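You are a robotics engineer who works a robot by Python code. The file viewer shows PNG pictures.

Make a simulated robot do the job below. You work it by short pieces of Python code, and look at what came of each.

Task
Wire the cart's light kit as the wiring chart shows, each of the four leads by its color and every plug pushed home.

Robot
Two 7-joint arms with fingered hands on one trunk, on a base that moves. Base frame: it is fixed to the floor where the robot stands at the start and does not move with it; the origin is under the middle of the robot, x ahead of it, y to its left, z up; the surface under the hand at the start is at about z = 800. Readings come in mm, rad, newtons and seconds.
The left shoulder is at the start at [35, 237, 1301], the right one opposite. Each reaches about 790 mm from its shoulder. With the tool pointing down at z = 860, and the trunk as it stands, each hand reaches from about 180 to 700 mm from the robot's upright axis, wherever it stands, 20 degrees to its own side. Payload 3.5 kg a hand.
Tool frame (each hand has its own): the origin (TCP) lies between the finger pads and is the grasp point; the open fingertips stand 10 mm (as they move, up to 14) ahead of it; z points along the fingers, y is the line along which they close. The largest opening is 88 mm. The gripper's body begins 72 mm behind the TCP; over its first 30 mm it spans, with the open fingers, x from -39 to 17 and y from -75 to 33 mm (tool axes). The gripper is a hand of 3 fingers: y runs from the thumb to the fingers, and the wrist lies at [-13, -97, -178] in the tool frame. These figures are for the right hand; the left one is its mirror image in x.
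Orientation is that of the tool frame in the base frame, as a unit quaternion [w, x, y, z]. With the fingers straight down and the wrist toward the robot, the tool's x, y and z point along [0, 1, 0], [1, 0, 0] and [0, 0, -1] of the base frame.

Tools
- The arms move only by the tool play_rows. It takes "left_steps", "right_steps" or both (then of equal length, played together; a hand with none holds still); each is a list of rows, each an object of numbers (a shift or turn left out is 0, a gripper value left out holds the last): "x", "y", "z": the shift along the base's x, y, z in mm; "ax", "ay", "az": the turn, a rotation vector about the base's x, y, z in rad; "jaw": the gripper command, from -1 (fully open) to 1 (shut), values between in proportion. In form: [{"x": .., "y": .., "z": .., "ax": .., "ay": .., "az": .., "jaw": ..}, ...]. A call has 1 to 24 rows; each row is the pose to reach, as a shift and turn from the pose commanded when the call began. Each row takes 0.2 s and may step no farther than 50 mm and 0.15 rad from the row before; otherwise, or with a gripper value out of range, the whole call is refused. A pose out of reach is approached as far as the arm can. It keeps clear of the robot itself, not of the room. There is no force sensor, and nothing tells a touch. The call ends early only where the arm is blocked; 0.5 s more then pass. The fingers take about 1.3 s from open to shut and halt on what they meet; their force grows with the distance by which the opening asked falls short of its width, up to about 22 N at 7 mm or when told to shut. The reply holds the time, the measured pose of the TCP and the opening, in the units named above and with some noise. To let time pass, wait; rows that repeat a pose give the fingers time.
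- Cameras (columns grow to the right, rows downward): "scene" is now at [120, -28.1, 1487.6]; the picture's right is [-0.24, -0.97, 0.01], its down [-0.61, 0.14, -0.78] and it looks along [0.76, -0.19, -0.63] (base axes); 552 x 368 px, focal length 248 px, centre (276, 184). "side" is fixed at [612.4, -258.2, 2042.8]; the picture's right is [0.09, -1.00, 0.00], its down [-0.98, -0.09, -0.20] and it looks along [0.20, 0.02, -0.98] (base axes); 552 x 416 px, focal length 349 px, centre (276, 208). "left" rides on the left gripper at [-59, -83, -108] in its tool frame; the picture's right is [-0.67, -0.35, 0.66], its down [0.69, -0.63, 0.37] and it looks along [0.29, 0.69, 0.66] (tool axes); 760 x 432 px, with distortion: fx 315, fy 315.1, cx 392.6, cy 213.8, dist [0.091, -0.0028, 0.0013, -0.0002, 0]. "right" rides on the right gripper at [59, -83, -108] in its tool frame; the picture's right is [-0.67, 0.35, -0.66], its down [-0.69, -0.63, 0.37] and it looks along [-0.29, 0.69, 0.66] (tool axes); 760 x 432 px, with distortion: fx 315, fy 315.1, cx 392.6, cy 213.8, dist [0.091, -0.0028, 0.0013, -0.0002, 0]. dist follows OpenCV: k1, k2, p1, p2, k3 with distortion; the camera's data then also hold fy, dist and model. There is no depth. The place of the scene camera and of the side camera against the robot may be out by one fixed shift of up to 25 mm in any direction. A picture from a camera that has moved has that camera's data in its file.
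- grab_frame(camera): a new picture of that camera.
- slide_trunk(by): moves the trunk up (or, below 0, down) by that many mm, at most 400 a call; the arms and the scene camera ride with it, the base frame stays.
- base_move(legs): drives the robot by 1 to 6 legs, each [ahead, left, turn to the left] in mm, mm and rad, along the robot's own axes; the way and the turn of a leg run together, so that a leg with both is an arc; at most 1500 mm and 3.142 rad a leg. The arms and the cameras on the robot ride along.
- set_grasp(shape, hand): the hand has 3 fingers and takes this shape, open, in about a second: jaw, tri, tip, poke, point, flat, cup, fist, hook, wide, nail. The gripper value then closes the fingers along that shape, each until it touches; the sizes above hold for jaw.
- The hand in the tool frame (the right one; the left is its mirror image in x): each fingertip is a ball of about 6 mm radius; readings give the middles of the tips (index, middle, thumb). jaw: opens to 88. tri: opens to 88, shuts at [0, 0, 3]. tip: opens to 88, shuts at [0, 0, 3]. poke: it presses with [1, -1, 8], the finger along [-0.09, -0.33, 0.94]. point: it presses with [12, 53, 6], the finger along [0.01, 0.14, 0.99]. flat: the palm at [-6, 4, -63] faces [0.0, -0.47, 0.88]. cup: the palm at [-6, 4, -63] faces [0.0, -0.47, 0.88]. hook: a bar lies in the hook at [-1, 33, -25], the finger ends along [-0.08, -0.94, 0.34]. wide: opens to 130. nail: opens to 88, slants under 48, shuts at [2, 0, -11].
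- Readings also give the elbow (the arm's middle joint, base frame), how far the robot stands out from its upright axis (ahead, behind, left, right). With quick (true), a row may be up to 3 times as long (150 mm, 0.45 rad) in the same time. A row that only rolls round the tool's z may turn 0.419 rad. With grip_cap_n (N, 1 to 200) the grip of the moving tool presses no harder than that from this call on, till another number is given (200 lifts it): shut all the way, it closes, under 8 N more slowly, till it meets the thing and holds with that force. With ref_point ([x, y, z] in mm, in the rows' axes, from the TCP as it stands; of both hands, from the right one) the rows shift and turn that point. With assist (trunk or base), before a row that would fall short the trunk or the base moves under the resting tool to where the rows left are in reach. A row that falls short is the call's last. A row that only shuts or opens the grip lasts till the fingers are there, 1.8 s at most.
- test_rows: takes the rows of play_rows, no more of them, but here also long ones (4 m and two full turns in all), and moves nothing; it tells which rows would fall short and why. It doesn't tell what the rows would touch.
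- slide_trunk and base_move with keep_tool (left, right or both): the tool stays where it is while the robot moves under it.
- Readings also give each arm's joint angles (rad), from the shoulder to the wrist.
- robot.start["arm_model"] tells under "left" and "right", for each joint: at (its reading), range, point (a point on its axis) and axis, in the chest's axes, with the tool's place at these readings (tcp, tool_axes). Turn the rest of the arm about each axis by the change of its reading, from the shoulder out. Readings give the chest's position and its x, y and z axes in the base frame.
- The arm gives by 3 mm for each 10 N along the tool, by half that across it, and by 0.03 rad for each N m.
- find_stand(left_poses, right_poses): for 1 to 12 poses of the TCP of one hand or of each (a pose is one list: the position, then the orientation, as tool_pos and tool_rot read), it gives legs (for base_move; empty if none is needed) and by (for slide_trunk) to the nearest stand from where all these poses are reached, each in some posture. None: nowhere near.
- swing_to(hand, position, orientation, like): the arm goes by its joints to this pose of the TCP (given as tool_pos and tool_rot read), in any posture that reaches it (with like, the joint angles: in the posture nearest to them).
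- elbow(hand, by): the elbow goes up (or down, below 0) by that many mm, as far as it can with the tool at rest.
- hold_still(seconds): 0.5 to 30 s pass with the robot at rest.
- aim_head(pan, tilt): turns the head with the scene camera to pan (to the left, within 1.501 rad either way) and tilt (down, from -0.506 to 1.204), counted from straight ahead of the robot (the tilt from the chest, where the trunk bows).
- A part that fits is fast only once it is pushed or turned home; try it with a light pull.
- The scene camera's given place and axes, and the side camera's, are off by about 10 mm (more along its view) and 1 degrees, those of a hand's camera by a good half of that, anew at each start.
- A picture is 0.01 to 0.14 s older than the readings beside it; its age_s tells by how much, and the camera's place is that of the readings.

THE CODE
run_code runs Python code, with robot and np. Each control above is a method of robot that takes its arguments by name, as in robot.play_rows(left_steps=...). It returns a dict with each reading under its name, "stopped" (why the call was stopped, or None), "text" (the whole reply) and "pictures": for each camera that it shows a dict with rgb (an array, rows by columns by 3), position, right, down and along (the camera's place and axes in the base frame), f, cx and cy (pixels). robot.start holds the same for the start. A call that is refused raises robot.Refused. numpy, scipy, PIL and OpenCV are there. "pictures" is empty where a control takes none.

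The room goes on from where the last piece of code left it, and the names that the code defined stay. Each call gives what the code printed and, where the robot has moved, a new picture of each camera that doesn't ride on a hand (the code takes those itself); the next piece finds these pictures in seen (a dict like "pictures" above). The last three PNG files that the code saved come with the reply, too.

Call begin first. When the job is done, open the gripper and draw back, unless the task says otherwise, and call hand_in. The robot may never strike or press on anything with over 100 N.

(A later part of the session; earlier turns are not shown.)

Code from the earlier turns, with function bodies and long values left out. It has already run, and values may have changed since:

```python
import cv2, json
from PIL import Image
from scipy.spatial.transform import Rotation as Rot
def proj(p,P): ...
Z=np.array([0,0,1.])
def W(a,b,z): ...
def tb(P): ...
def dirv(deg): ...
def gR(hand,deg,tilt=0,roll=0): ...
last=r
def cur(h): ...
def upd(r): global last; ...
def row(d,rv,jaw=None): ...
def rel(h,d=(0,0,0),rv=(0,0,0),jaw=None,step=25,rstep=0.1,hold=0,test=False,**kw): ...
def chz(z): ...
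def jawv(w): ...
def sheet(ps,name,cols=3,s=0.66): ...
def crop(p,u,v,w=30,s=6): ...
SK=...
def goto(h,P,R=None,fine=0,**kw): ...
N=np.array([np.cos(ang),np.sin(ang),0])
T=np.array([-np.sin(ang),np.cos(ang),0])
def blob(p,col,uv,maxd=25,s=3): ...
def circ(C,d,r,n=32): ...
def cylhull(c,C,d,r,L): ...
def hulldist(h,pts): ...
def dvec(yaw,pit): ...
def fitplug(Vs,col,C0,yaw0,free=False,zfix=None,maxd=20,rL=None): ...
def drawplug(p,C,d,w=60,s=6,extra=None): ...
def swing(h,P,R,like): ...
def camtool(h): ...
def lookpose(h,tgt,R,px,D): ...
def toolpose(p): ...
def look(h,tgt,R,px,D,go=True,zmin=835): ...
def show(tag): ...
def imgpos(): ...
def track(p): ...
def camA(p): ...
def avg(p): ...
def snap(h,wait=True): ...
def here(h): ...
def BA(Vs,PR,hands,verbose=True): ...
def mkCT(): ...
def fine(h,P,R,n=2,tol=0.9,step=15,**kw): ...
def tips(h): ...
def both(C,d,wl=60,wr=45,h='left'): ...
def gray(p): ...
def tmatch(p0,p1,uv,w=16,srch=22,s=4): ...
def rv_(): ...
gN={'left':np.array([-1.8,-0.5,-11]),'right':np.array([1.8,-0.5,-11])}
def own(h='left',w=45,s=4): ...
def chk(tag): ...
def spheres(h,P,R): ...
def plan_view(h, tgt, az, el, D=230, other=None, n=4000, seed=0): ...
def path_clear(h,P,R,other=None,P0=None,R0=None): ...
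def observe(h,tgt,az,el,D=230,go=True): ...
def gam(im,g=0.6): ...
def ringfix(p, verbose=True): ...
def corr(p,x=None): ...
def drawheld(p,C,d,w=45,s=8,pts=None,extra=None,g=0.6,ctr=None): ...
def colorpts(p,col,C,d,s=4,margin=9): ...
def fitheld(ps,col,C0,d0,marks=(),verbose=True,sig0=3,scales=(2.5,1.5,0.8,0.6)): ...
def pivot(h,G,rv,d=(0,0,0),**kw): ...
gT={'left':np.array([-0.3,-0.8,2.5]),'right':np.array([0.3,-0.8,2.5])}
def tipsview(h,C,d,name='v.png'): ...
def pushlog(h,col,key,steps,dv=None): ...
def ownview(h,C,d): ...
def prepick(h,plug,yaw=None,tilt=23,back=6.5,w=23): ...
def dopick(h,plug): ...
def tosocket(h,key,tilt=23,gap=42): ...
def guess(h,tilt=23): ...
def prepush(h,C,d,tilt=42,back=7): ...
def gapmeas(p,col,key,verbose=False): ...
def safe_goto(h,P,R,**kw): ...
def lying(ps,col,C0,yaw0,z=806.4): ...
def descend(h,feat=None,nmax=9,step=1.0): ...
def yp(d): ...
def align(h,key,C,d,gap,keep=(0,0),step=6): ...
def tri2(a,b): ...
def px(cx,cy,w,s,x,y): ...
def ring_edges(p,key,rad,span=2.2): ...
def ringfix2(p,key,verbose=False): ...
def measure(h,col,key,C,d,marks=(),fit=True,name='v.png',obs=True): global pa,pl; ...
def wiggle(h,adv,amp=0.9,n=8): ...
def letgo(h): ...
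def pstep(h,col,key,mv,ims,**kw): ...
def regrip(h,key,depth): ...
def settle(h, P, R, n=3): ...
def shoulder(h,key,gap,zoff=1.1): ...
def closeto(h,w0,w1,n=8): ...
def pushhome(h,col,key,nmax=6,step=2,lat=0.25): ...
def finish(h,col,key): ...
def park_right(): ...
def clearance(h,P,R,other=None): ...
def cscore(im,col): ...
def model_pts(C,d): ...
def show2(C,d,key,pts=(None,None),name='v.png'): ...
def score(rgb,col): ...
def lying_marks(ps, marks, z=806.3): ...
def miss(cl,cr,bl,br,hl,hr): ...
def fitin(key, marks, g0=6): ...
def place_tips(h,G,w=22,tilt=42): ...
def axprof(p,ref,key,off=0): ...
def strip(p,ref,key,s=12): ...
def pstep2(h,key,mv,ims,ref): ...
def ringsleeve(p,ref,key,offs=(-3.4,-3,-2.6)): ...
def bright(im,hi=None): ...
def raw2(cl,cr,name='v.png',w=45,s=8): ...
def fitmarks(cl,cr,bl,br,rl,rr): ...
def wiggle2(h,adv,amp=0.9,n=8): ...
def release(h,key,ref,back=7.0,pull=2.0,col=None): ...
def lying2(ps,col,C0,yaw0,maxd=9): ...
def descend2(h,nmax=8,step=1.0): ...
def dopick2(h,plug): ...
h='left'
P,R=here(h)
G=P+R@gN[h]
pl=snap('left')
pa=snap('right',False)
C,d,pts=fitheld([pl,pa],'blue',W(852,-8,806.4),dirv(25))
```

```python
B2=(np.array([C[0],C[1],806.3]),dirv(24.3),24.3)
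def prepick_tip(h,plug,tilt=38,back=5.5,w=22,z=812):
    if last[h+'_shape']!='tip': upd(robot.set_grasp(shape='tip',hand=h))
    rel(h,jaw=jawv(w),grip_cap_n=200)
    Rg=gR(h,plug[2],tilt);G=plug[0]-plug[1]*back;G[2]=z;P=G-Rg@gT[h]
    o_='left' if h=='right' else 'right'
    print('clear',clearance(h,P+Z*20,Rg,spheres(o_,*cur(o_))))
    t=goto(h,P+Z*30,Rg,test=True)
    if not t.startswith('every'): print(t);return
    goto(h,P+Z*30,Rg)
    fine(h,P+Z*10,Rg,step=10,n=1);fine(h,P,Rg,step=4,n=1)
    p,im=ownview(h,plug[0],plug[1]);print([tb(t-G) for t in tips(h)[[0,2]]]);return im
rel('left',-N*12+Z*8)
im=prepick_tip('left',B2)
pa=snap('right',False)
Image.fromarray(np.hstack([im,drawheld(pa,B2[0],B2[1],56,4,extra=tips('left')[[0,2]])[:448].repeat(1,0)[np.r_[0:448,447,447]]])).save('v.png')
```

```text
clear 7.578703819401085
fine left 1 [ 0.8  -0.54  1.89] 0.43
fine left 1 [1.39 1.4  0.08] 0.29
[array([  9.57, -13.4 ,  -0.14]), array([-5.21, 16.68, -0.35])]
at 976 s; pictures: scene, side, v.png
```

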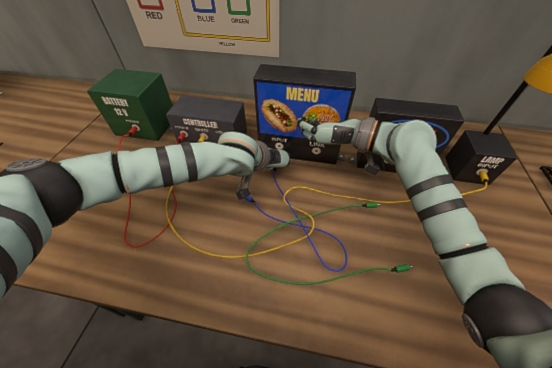

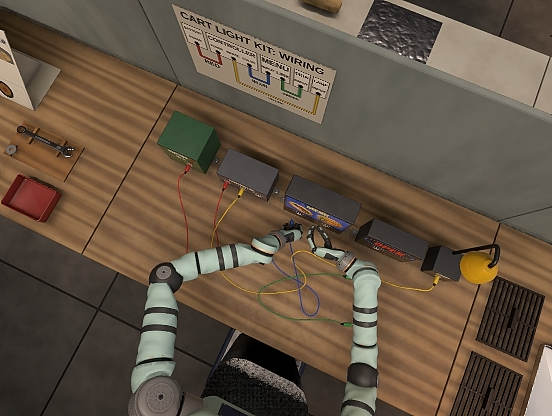

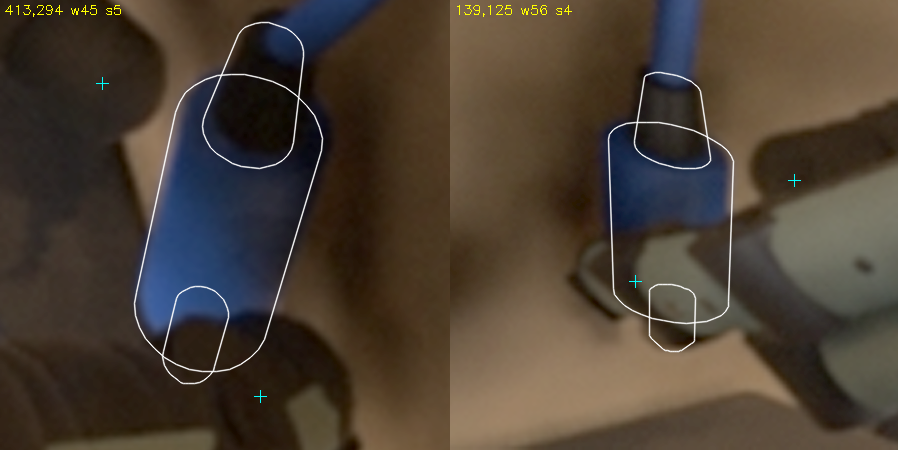

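```python
def descend3(h,nmax=8,step=1.0,zmin=805.3):
    p0_=snap(h);c0=corr(p0_);tp=tips(h);uvi=proj(c0,tp[0])[0];uvt=proj(c0,tp[2])[0]
    for i in range(1,nmax+1):
        rel(h,-Z*step,hold=2);p=snap(h,False)
        fi=tmatch(p0_,p,uvi,12,8);ft=tmatch(p0_,p,uvt,12,8)
        P,R=toolpose(p);z=(P+R@gT[h])[2];a,b=np.linalg.norm(fi),np.linalg.norm(ft)
        print(i,'z',z.round(1),'index',fi,'thumb',ft)
        if z<zmin or (z<809.5 and (min(a,b)>0.6 or max(a,b)>2.5)): break
rel('left',-1.5*N-1.3*T,hold=2)
descend3('left')
closeto('left',22,9,5)
print(last['left_grip_width'],last['left_fingertips'])
def two(h,C,d,name='v.png'):
    global pl,pa
    o_='left' if h=='right' else 'right';pl=snap(h);pa=snap(o_,False)
    Image.fromarray(np.hstack([drawheld(pl,C,d,56,5,extra=tips(h)[[0,2]]),drawheld(pa,C,d,56,5)])).save(name)
two('left',B2[0],B2[1])
```

```text
1 z 811.7 index [-0.2  -0.27] thumb [0.02 0.03]
2 z 811.0 index [-0.07 -0.61] thumb [-0.    0.05]
3 z 809.7 index [-6.45  2.59] thumb [0.03 0.06]
4 z 807.8 index [-7.85  2.84] thumb [0.06 0.07]
11.9 [[-0.8, 10.7, 2.5], [6.8, -1.8, -49.2], [0.5, -9.2, 2.2]]
at 983 s; pictures: scene, side, v.png
```

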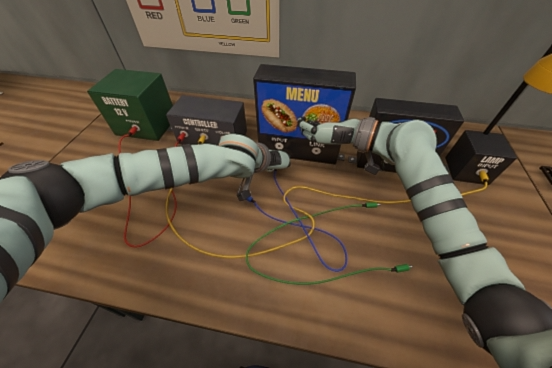

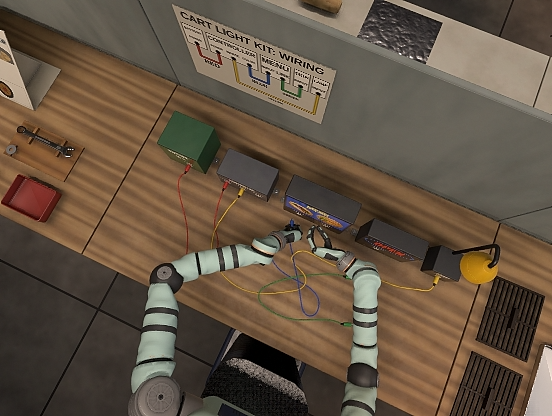

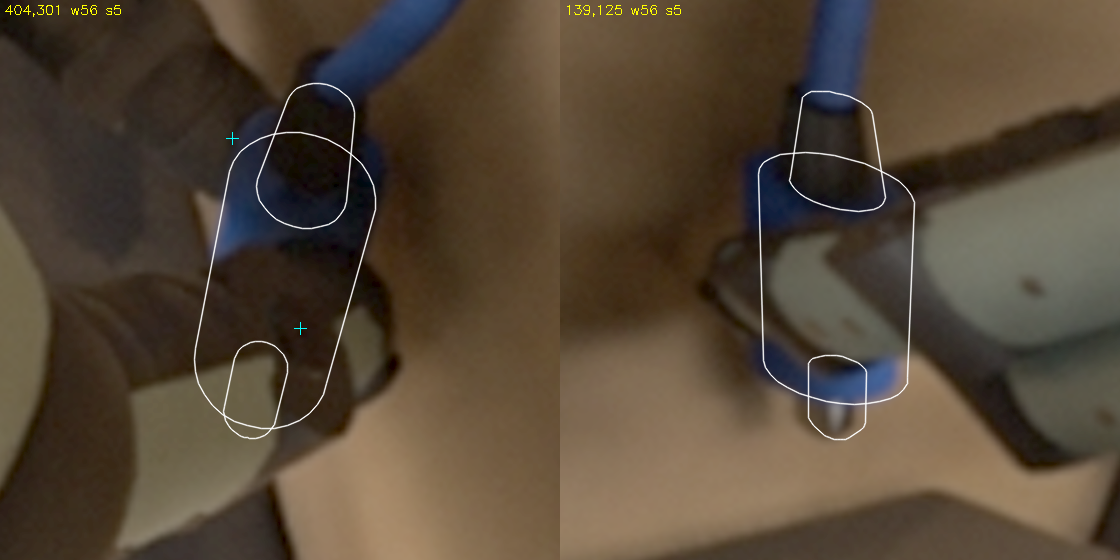

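```python
rel('left',jaw=jawv(17));rel('left',jaw=jawv(17),hold=1)
rel('left',-1.8*Z,step=1,hold=3)
P,R=here('left');print((P+R@gT['left'])[2])
closeto('left',17,8,4)
print(last['left_grip_width'],last['left_fingertips'])
two('left',B2[0],B2[1],'v0.png')
rel('left',Z*15-N*5,step=4,hold=2)
print(last['left_grip_width'],last['left_fingertips'])
two('left',B2[0]+Z*14.5-N*5,B2[1])
```

```text
807.2471651925073
11.1 [[0.1, 11.4, 2.6], [6.8, -1.8, -49.2], [-0.3, -9.7, 1.8]]
11.4 [[0.1, 11.1, 3.0], [6.8, -1.8, -49.2], [-0.8, -9.0, 1.2]]
at 991 s; pictures: scene, side, v0.png, v.png
```

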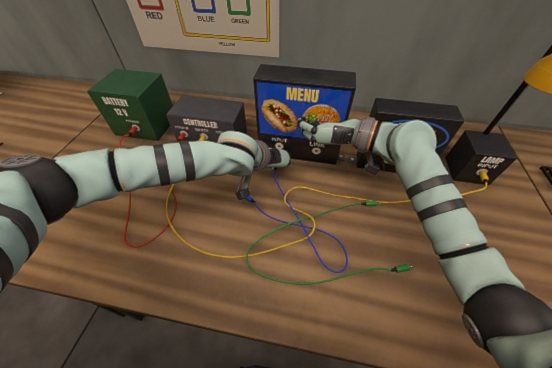

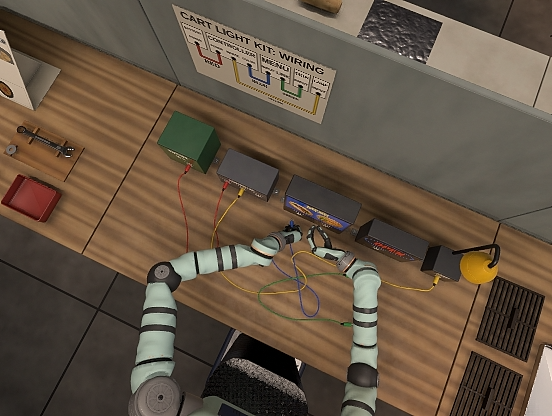

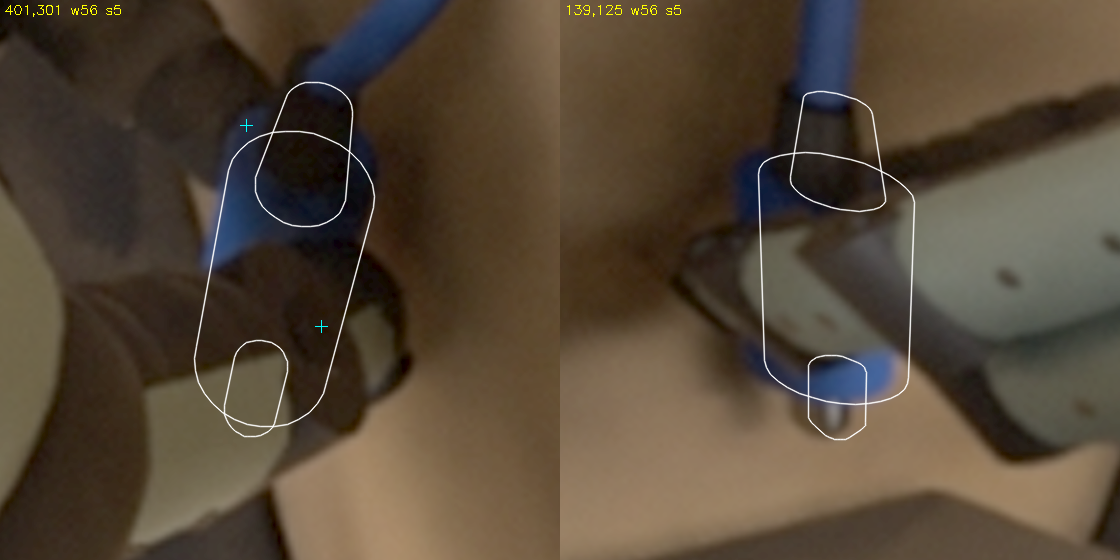

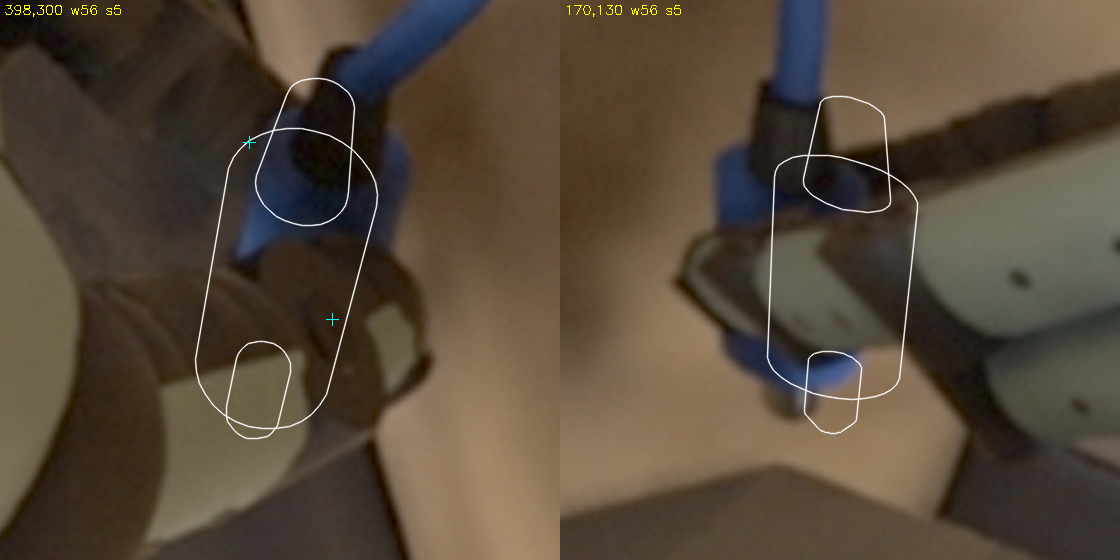

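```python
def tosocket2(h,key,tilt=38,gap=42):
    Rn=gR(h,0,tilt);G=SK[key]-N*gap+Z*0.5
    goto(h,G-Rn@gT[h],Rn,step=6,rstep=0.05)
closeto('left',8,6.5,1) if False else None
tosocket2('left','in')
print(last['left_grip_width'],last['left_fingertips'])
P,R=here('left');C=P+R@gT['left']+N*5
C,d=measure('left','blue','in',C,dvec(0,5))
```

```text
10.9 [[-0.9, 11.2, 3.0], [6.8, -1.8, -49.2], [-0.1, -9.1, 1.5]]
ring left 65 [ 0.4  -0.41  0.21] 0.06
ring right 72 [ 1.06 -0.88  0.55] 0.02
held [852.36 -19.8  848.52] yaw,pitch [-0.  5.] tip [874.57 -19.8  850.47] sd [ 3.  3.  3. 10. 10.]
tip-socket [-15.33  -0.26   5.13] w 10.8 tool [845.72 -20.64 850.31]
at 995 s; pictures: scene, side, v.png
```

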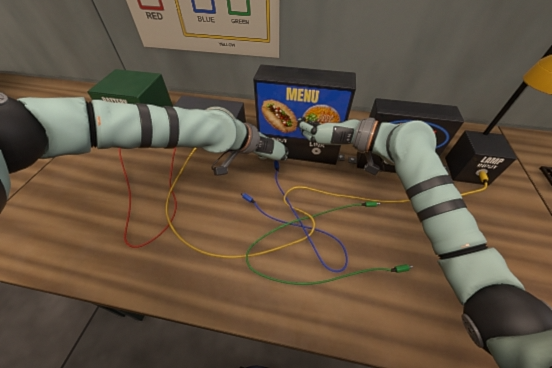

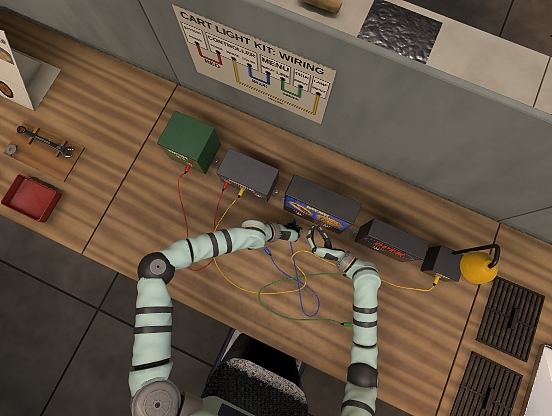

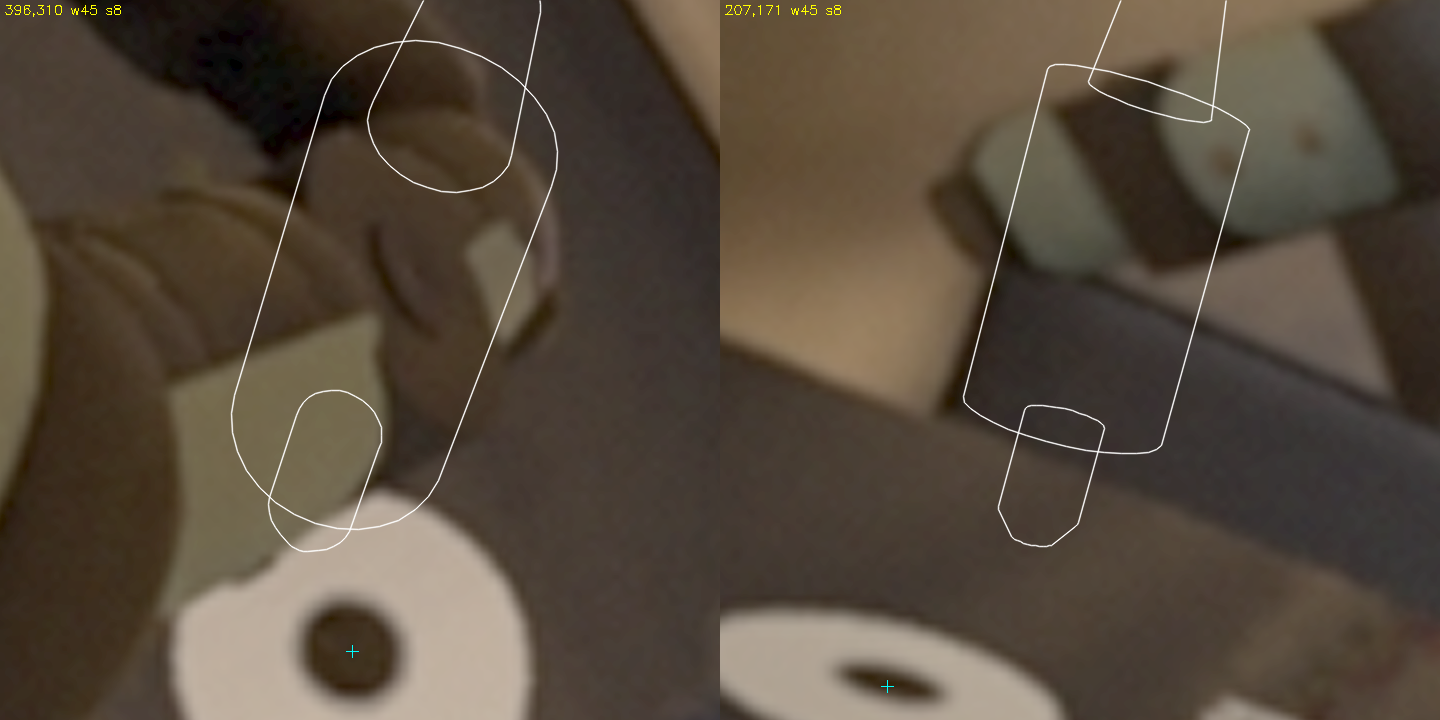

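```python
rel('left',jaw=jawv(22))
rel('left',-N*28-Z*4,step=10,hold=1)
pl=snap('left');pa=snap('right',False)
C,d,pts=fitheld([pl,pa],'blue',W(850,-14,806.4),dirv(15))
show2(C,d,'in',pts)
sheet([pl,pa],'v0.png',2,0.9)
```

```text
held [856.98 -18.39 805.93] yaw,pitch [16.8   0.88] tip [878.32 -11.95 806.27] sd [0.21 0.1  0.07 0.76 0.5 ]
at 998 s; pictures: scene, side, v.png, v0.png
```

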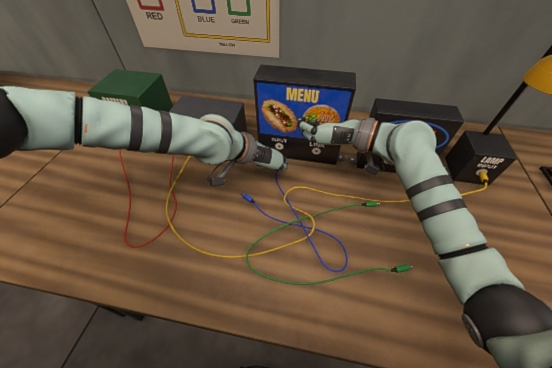

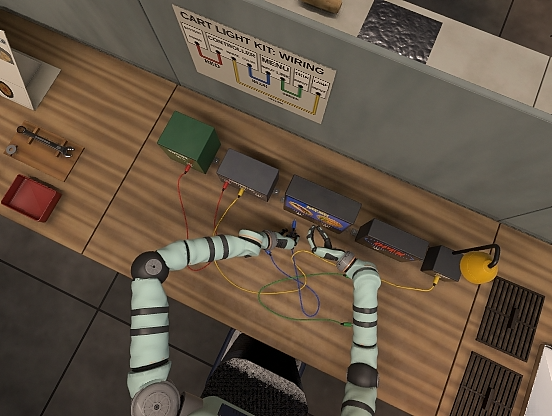

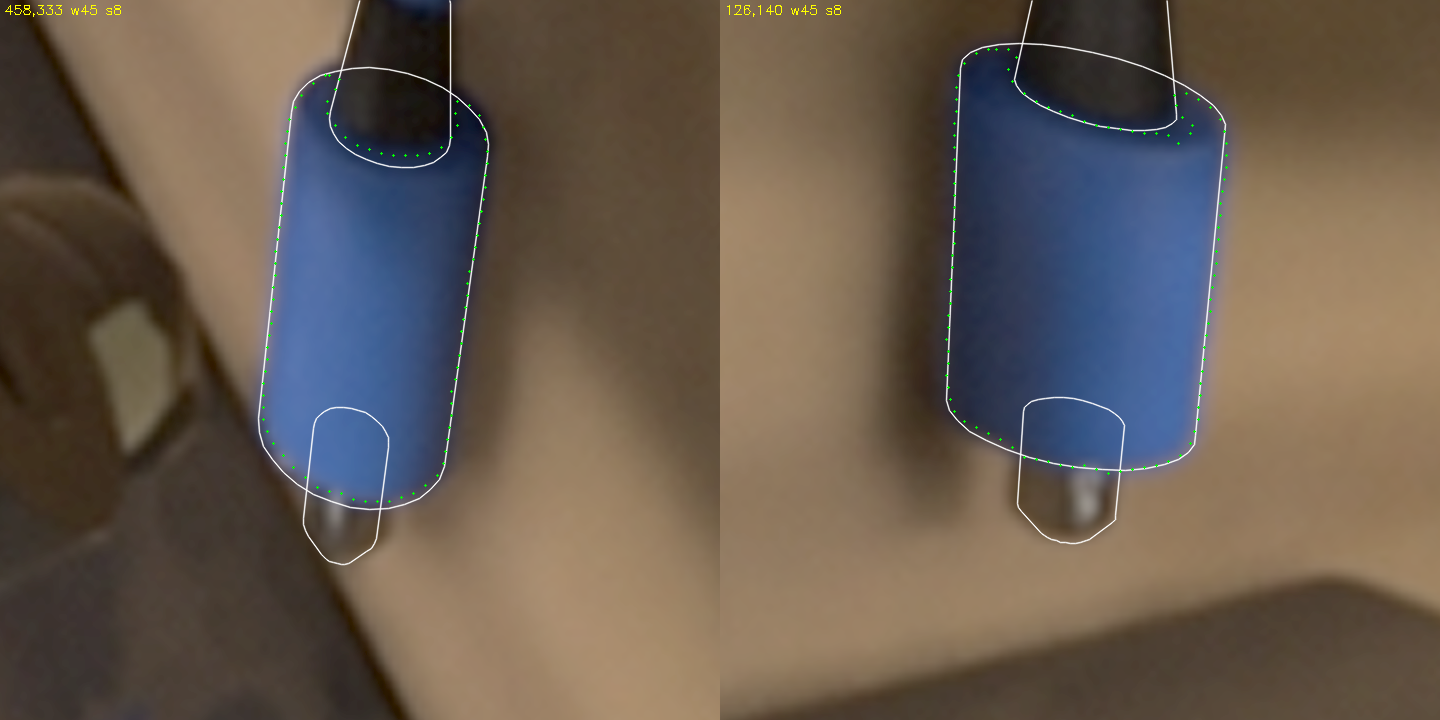

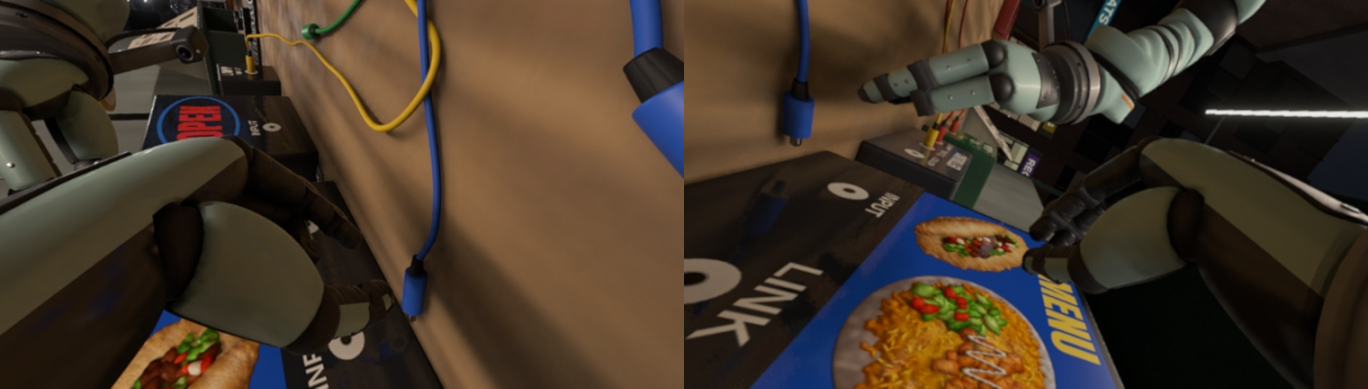

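```python
B2=(np.array([C[0],C[1],806.3]),dirv(16.8),16.8)
im=prepick_tip('left',B2,back=5.5,z=811)
P,R=here('left');G=P+R@gT['left'];e=(B2[0]-B2[1]*5.5)-G;print(tb(e))
rel('left',np.r_[e[:2]*0.6,-4.8],step=1.2,hold=3)
P,R=here('left');print(tb(P+R@gT['left']))
closeto('left',22,8,5)
print(last['left_grip_width'],last['left_fingertips'])
closeto('left',4.5,4,1)
print(last['left_grip_width'],last['left_fingertips'])
two('left',B2[0],B2[1],'v0.png')
```

```text
clear 6.578703819401085
fine left 1 [-0.59 -0.36  0.91] 0.32
fine left 1 [ 1.37 -1.67  0.36] 0.32
[array([  6.88, -19.35,   0.46]), array([-3.18, 14.07,  0.4 ])]
[-1.31  1.81 -5.17]
[851.89 -20.47 807.02]
13.3 [[-0.7, 9.8, 3.3], [6.8, -2.1, -48.9], [0.8, -11.6, 1.9]]
10.1 [[-2.3, 8.7, 2.1], [6.8, -2.1, -48.9], [-0.3, -8.5, 2.1]]
at 1008 s; pictures: scene, side, v0.png
```

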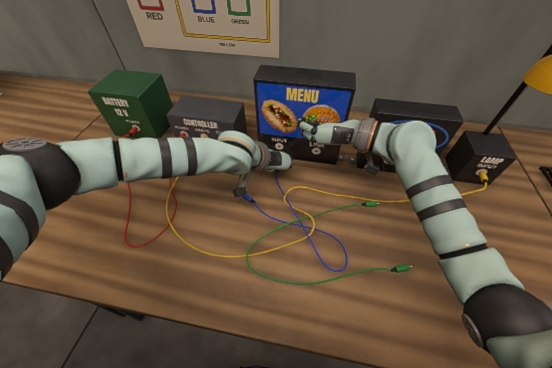

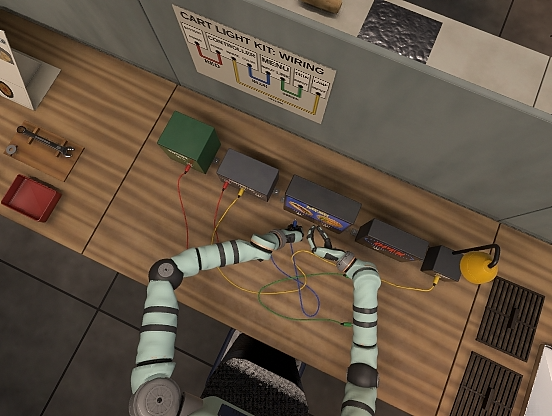

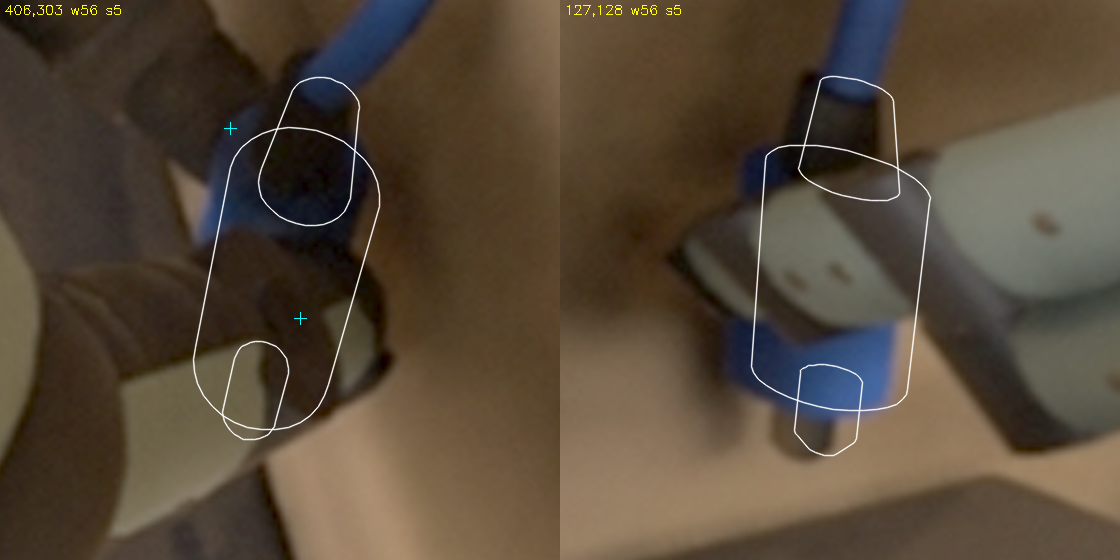

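```python
rel('left',Z*9-N*2,step=3,hold=1)
rel('left',T*55+N*4,step=6,hold=2)
print(last['left_grip_width'],last['left_fingertips'])
P,R=here('left');C=P+R@gT['left']+B2[1]*5.5
two('left',C,B2[1],'v0.png')
```

```text
10.9 [[-1.0, 10.1, 3.1], [7.4, -0.5, -49.9], [-0.8, -10.3, 2.5]]
at 1012 s; pictures: scene, side, v0.png
```

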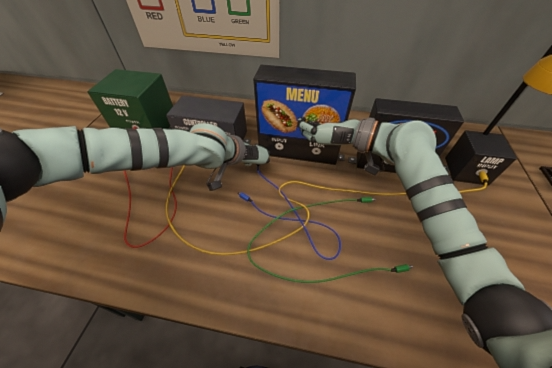

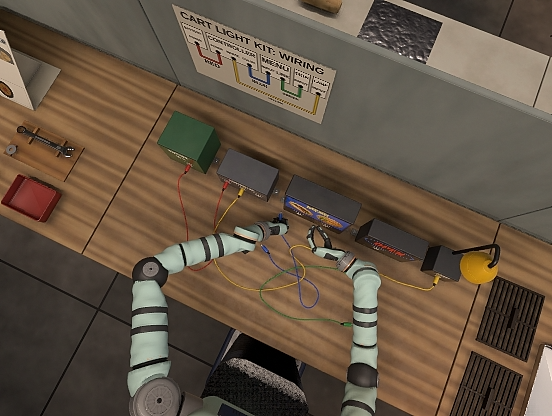

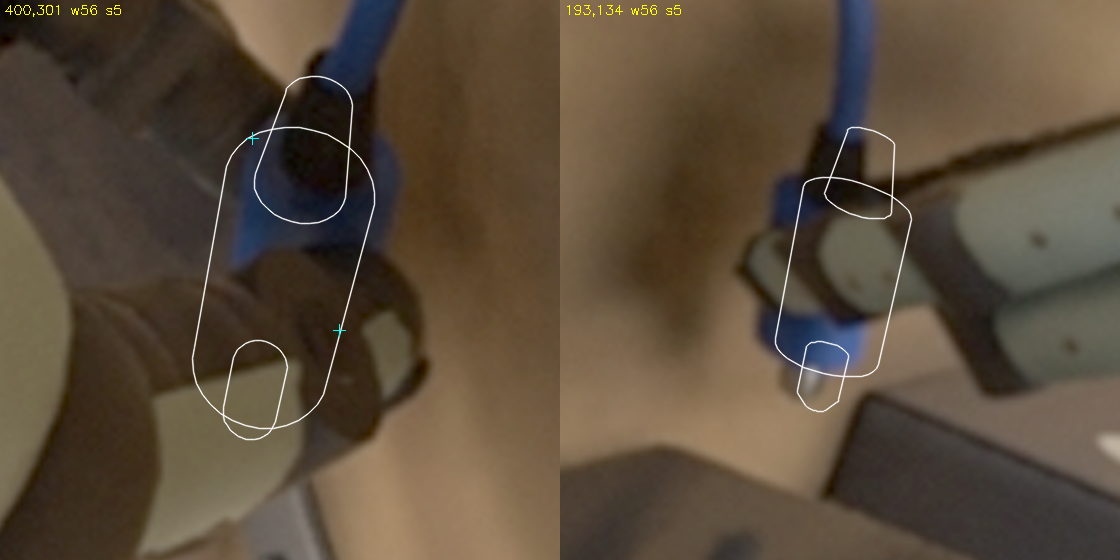

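```python
rel('left',-T*30-N*6+Z*6,step=6)
tosocket2('left','in')
print(last['left_grip_width'],last['left_fingertips'])
P,R=here('left');C=P+R@gT['left']+N*5-Z*1.5
C,d=measure('left','blue','in',C,dvec(0,5))
```

```text
9.2 [[-1.6, 9.3, 3.2], [7.4, -0.5, -49.9], [0.4, -9.8, 1.8]]
ring left 49 [-0.87 -0.14 -0.12] 0.14
ring right 72 [ 1.01 -0.87  0.53] 0.05
held [853.83 -19.22 843.05] yaw,pitch [3.14 0.07] tip [876.1  -18.   843.07] sd [0.38 0.42 0.18 2.99 1.1 ]
tip-socket [-13.8    1.54  -2.26] w 8.4 tool [846.7  -20.57 848.41]
at 1016 s; pictures: scene, side, v.png
```

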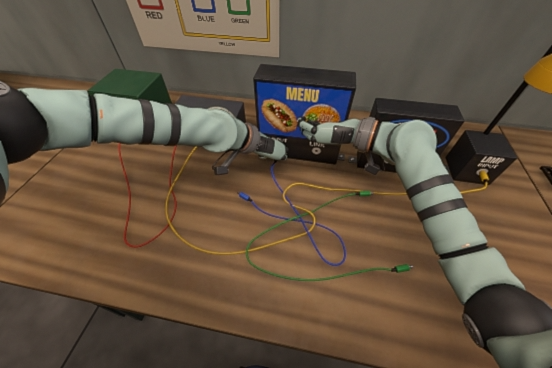

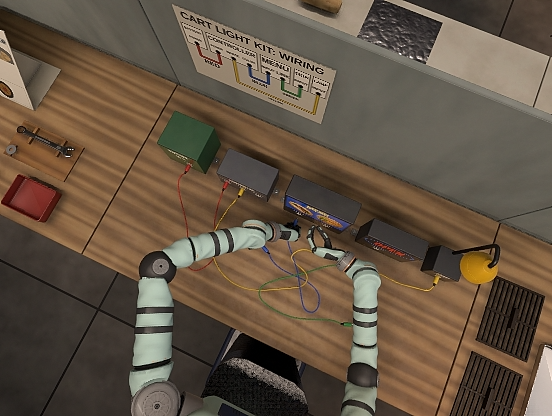

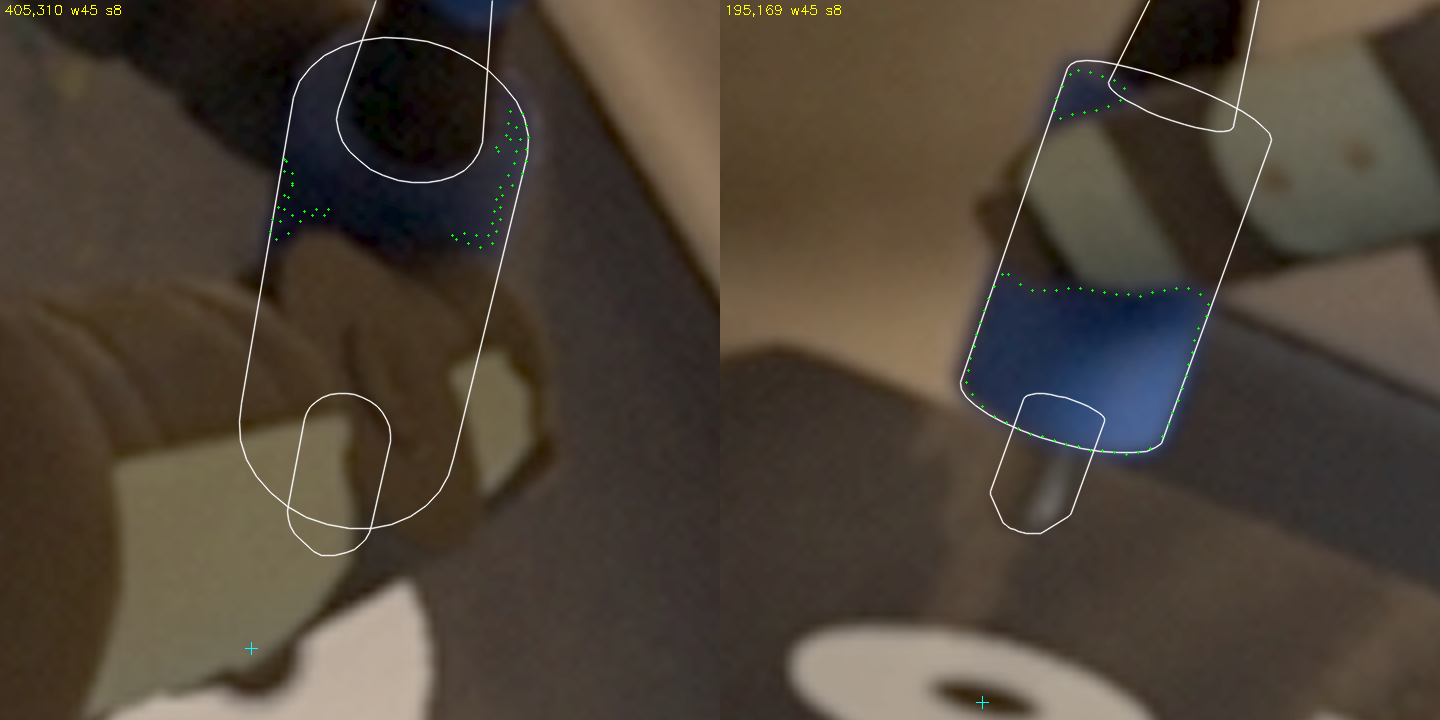

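```python
a_=12*N-0.9*T+2.7*Z
rows=[row(a_*0.5,np.zeros(3)),row(a_,np.zeros(3)),row(a_+2*N,np.zeros(3)),row(a_+4*N,np.zeros(3)),row(a_+6*N,np.zeros(3)),row(a_+7.5*N,np.zeros(3))]
upd(robot.play_rows(left_steps=rows))
pl=snap('left',False);pa=ringfix2(snap('right',False),'in',True)
print(last['left_grip_width'],last['left_fingertips'],tb(toolpose(pl)[0]))
pRef=pa
Image.fromarray(np.hstack([bright(strip(pa,pa,'in')),cv2.resize(bright(crop(pl,400,300,45,4)),(338,338))])).save('v.png')
```

```text
ring right 72 [ 1.01 -0.88  0.56] 0.04
4.1 [[-1.4, 6.3, 3.3], [7.4, -3.1, -39.8], [-0.7, -7.1, 2.2]] [866.41 -21.13 849.6 ]
at 1018 s; pictures: scene, side, v.png
```

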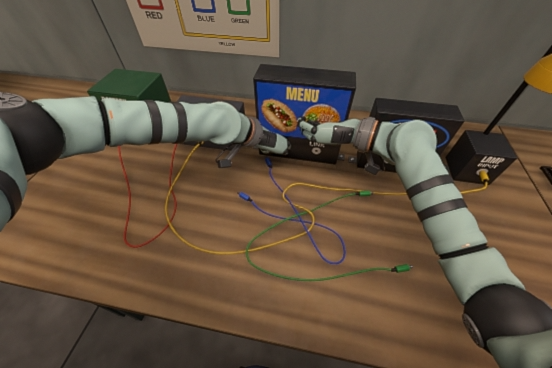

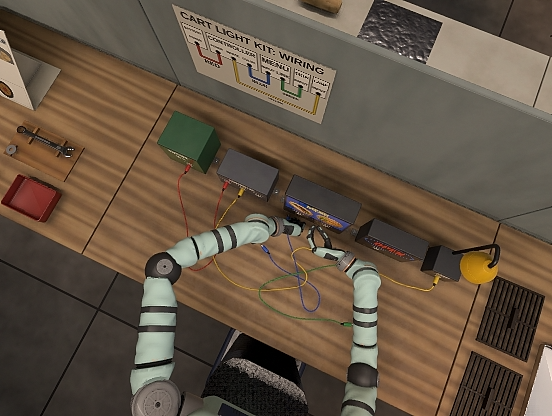

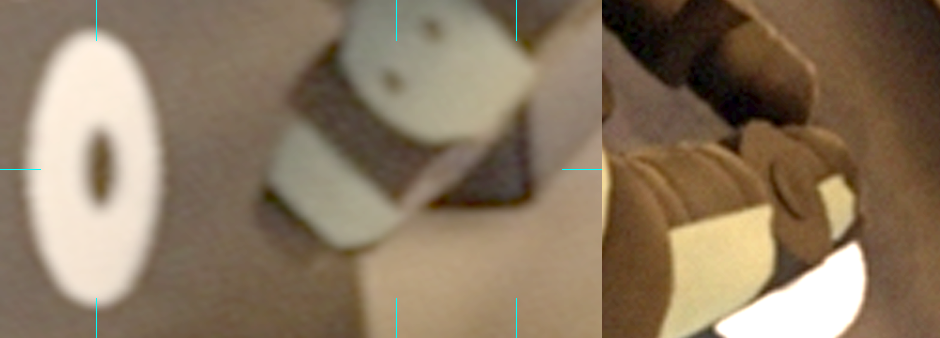

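```python
rel('left',jaw=jawv(22))
rel('left',-N*48-Z*4,step=12,hold=1)
pl=snap('left');pa=snap('right',False)
sheet([pl,pa],'v0.png',2,0.9)
C,d,pts=fitheld([pl,pa],'blue',W(862,-10,806.4),dirv(10),sig0=8,scales=(6,4,2.5,1.5,0.8,0.6))
show2(C,d,'in',pts)
```

```text
held [862.  -10.  806.4] yaw,pitch [10.  0.] tip [883.96  -6.13 806.4 ] sd [ 8.  8.  8. 10. 10.]
at 1021 s; pictures: scene, side, v0.png, v.png
```

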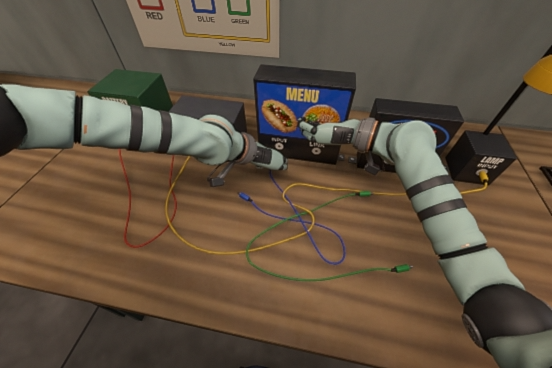

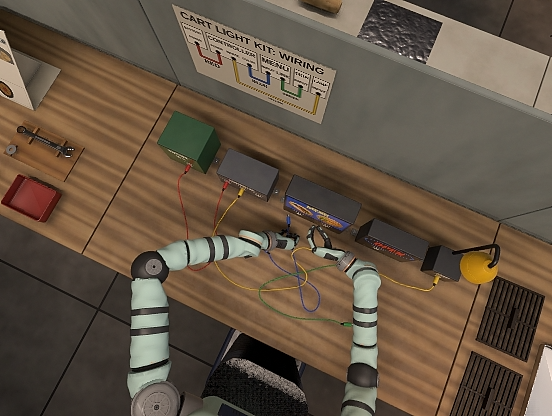

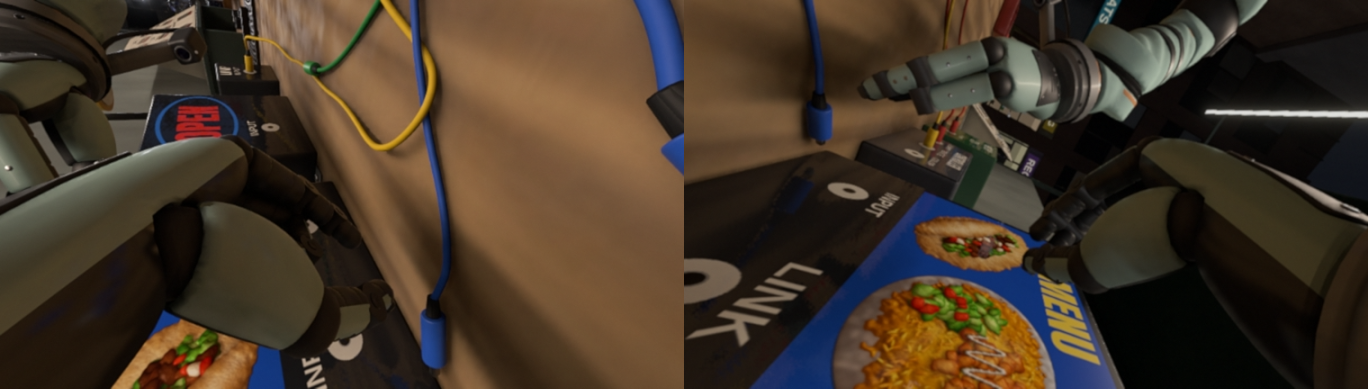

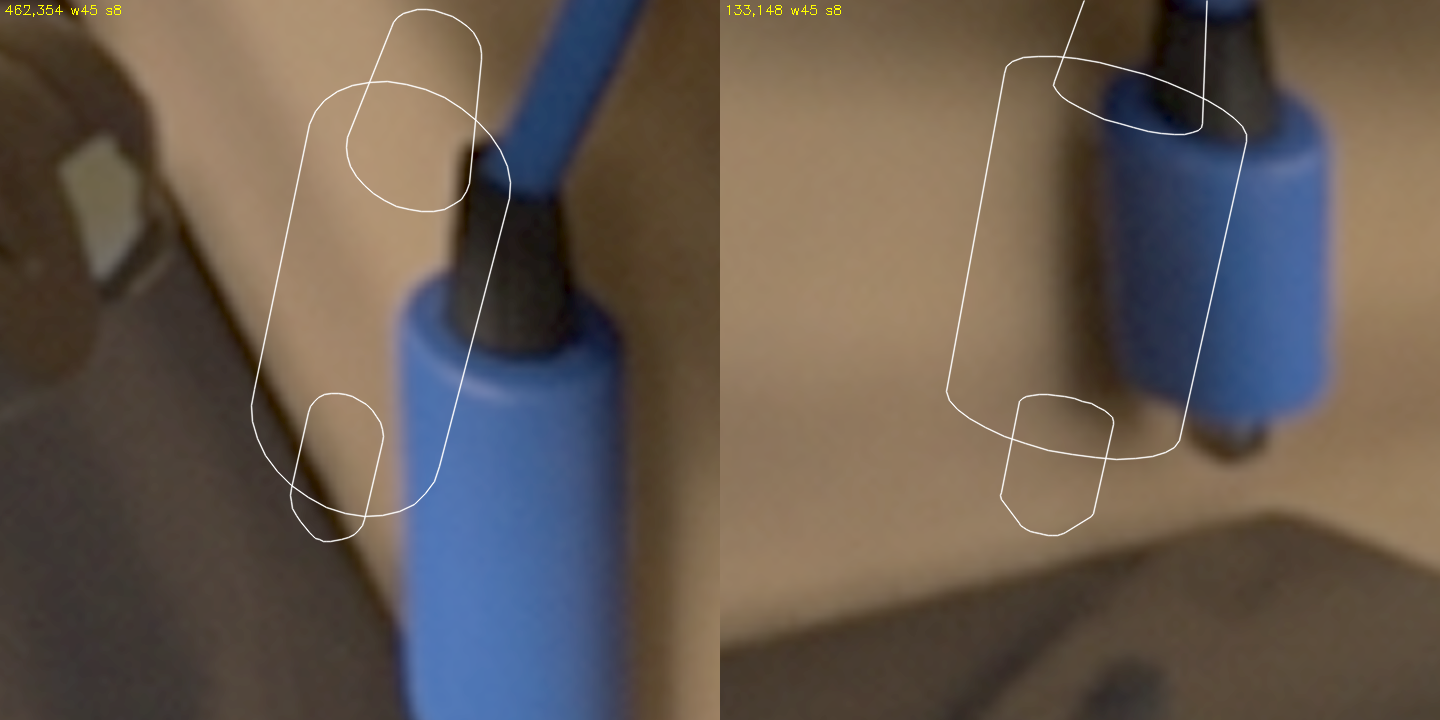

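```python
C0=tri2((433/0.9,338/0.9),((820-684)/0.9,122/0.9))[0];print(tb(C0))
C,d,pts=fitheld([pl,pa],'blue',C0,dirv(25))
show2(C,d,'in',pts)
```

```text
[862.55   4.99 806.25]
held [861.59   4.76 806.33] yaw,pitch [28.11  0.1 ] tip [881.26  15.27 806.37] sd [0.18 0.09 0.07 0.68 0.53]
at 1021 s; pictures: v.png
```

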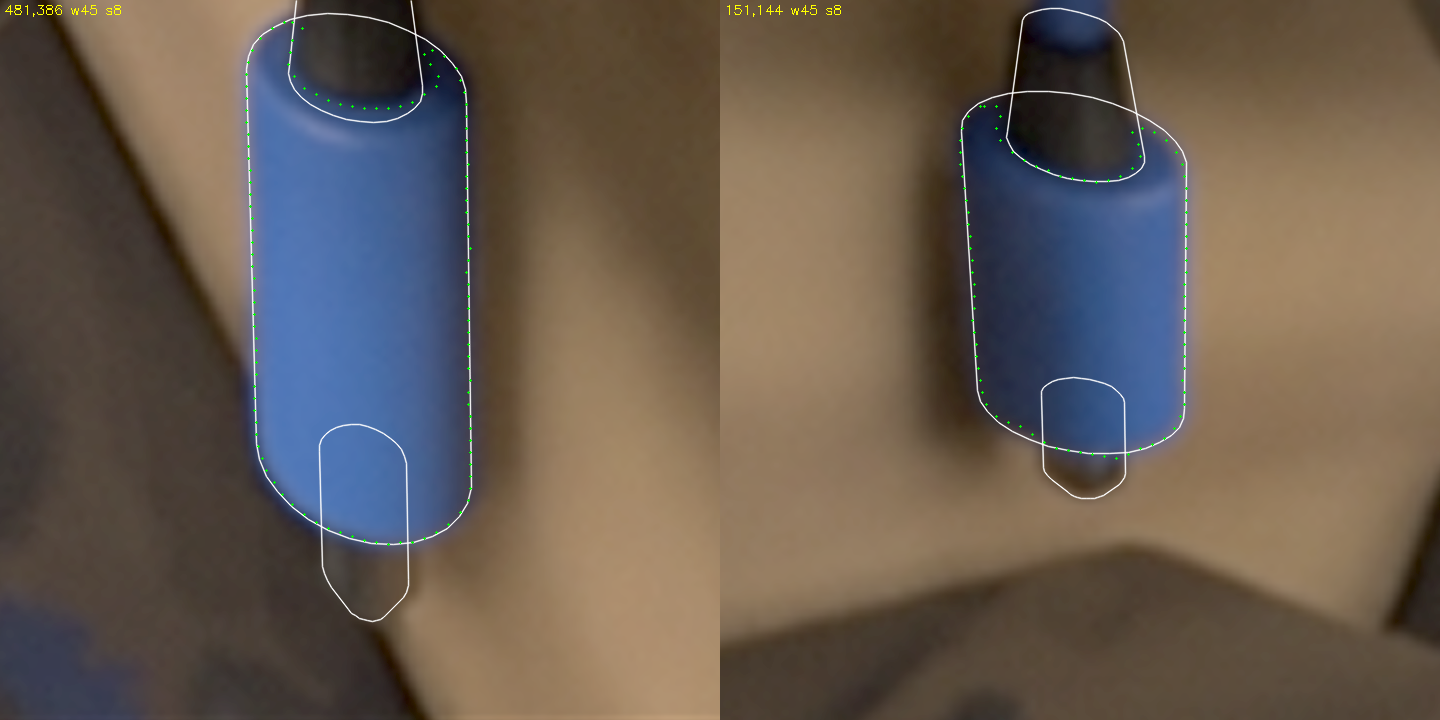

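```python
B2=(np.array([C[0],C[1],806.3]),dirv(28.1),28.1)
def prepick2(h,plug,yaw=None,tilt=24,back=4.5,w=22,roll=-4):
    yaw=plug[2] if yaw is None else yaw
    if last[h+'_shape']!='nail': upd(robot.set_grasp(shape='nail',hand=h))
    rel(h,jaw=jawv(w),grip_cap_n=200)
    Rg=gR(h,yaw,tilt,roll if h=='left' else -roll);G=plug[0]-plug[1]*back;G[2]=812.5;P=G-Rg@gN[h]
    o_='left' if h=='right' else 'right'
    print('clear',clearance(h,P+Z*30,Rg,spheres(o_,*cur(o_))))
    t=goto(h,P+Z*30,Rg,test=True)
    if not t.startswith('every'): print(t);return
    goto(h,P+Z*30,Rg)
    p0,R0=here(h);rel(h,P+Z*9-p0,Rot.from_matrix(Rg@R0.T).as_rotvec(),hold=2,step=10);es=[]
    for k in (3,2,1):
        es.append(here(h)[0]-(P+Z*3*k))
        rel(h,-Z*3-(np.mean(es,0) if k==1 else 0),hold=2)
    print('errors',[tb(e) for e in es],[tb(t-G) for t in tips(h)[[0,2]]])
    two(h,plug[0],plug[1])
prepick2('left',B2,yaw=20,tilt=25)
```

```text
clear 2.565013310375093
errors [array([-0.37,  0.57, -0.92]), array([-0.72, -0.58, -1.35]), array([-0.56,  0.42,  0.04])] [array([  6.76, -17.02,  -0.14]), array([-3.58, 16.04, -1.43])]
at 1031 s; pictures: scene, side, v.png
```

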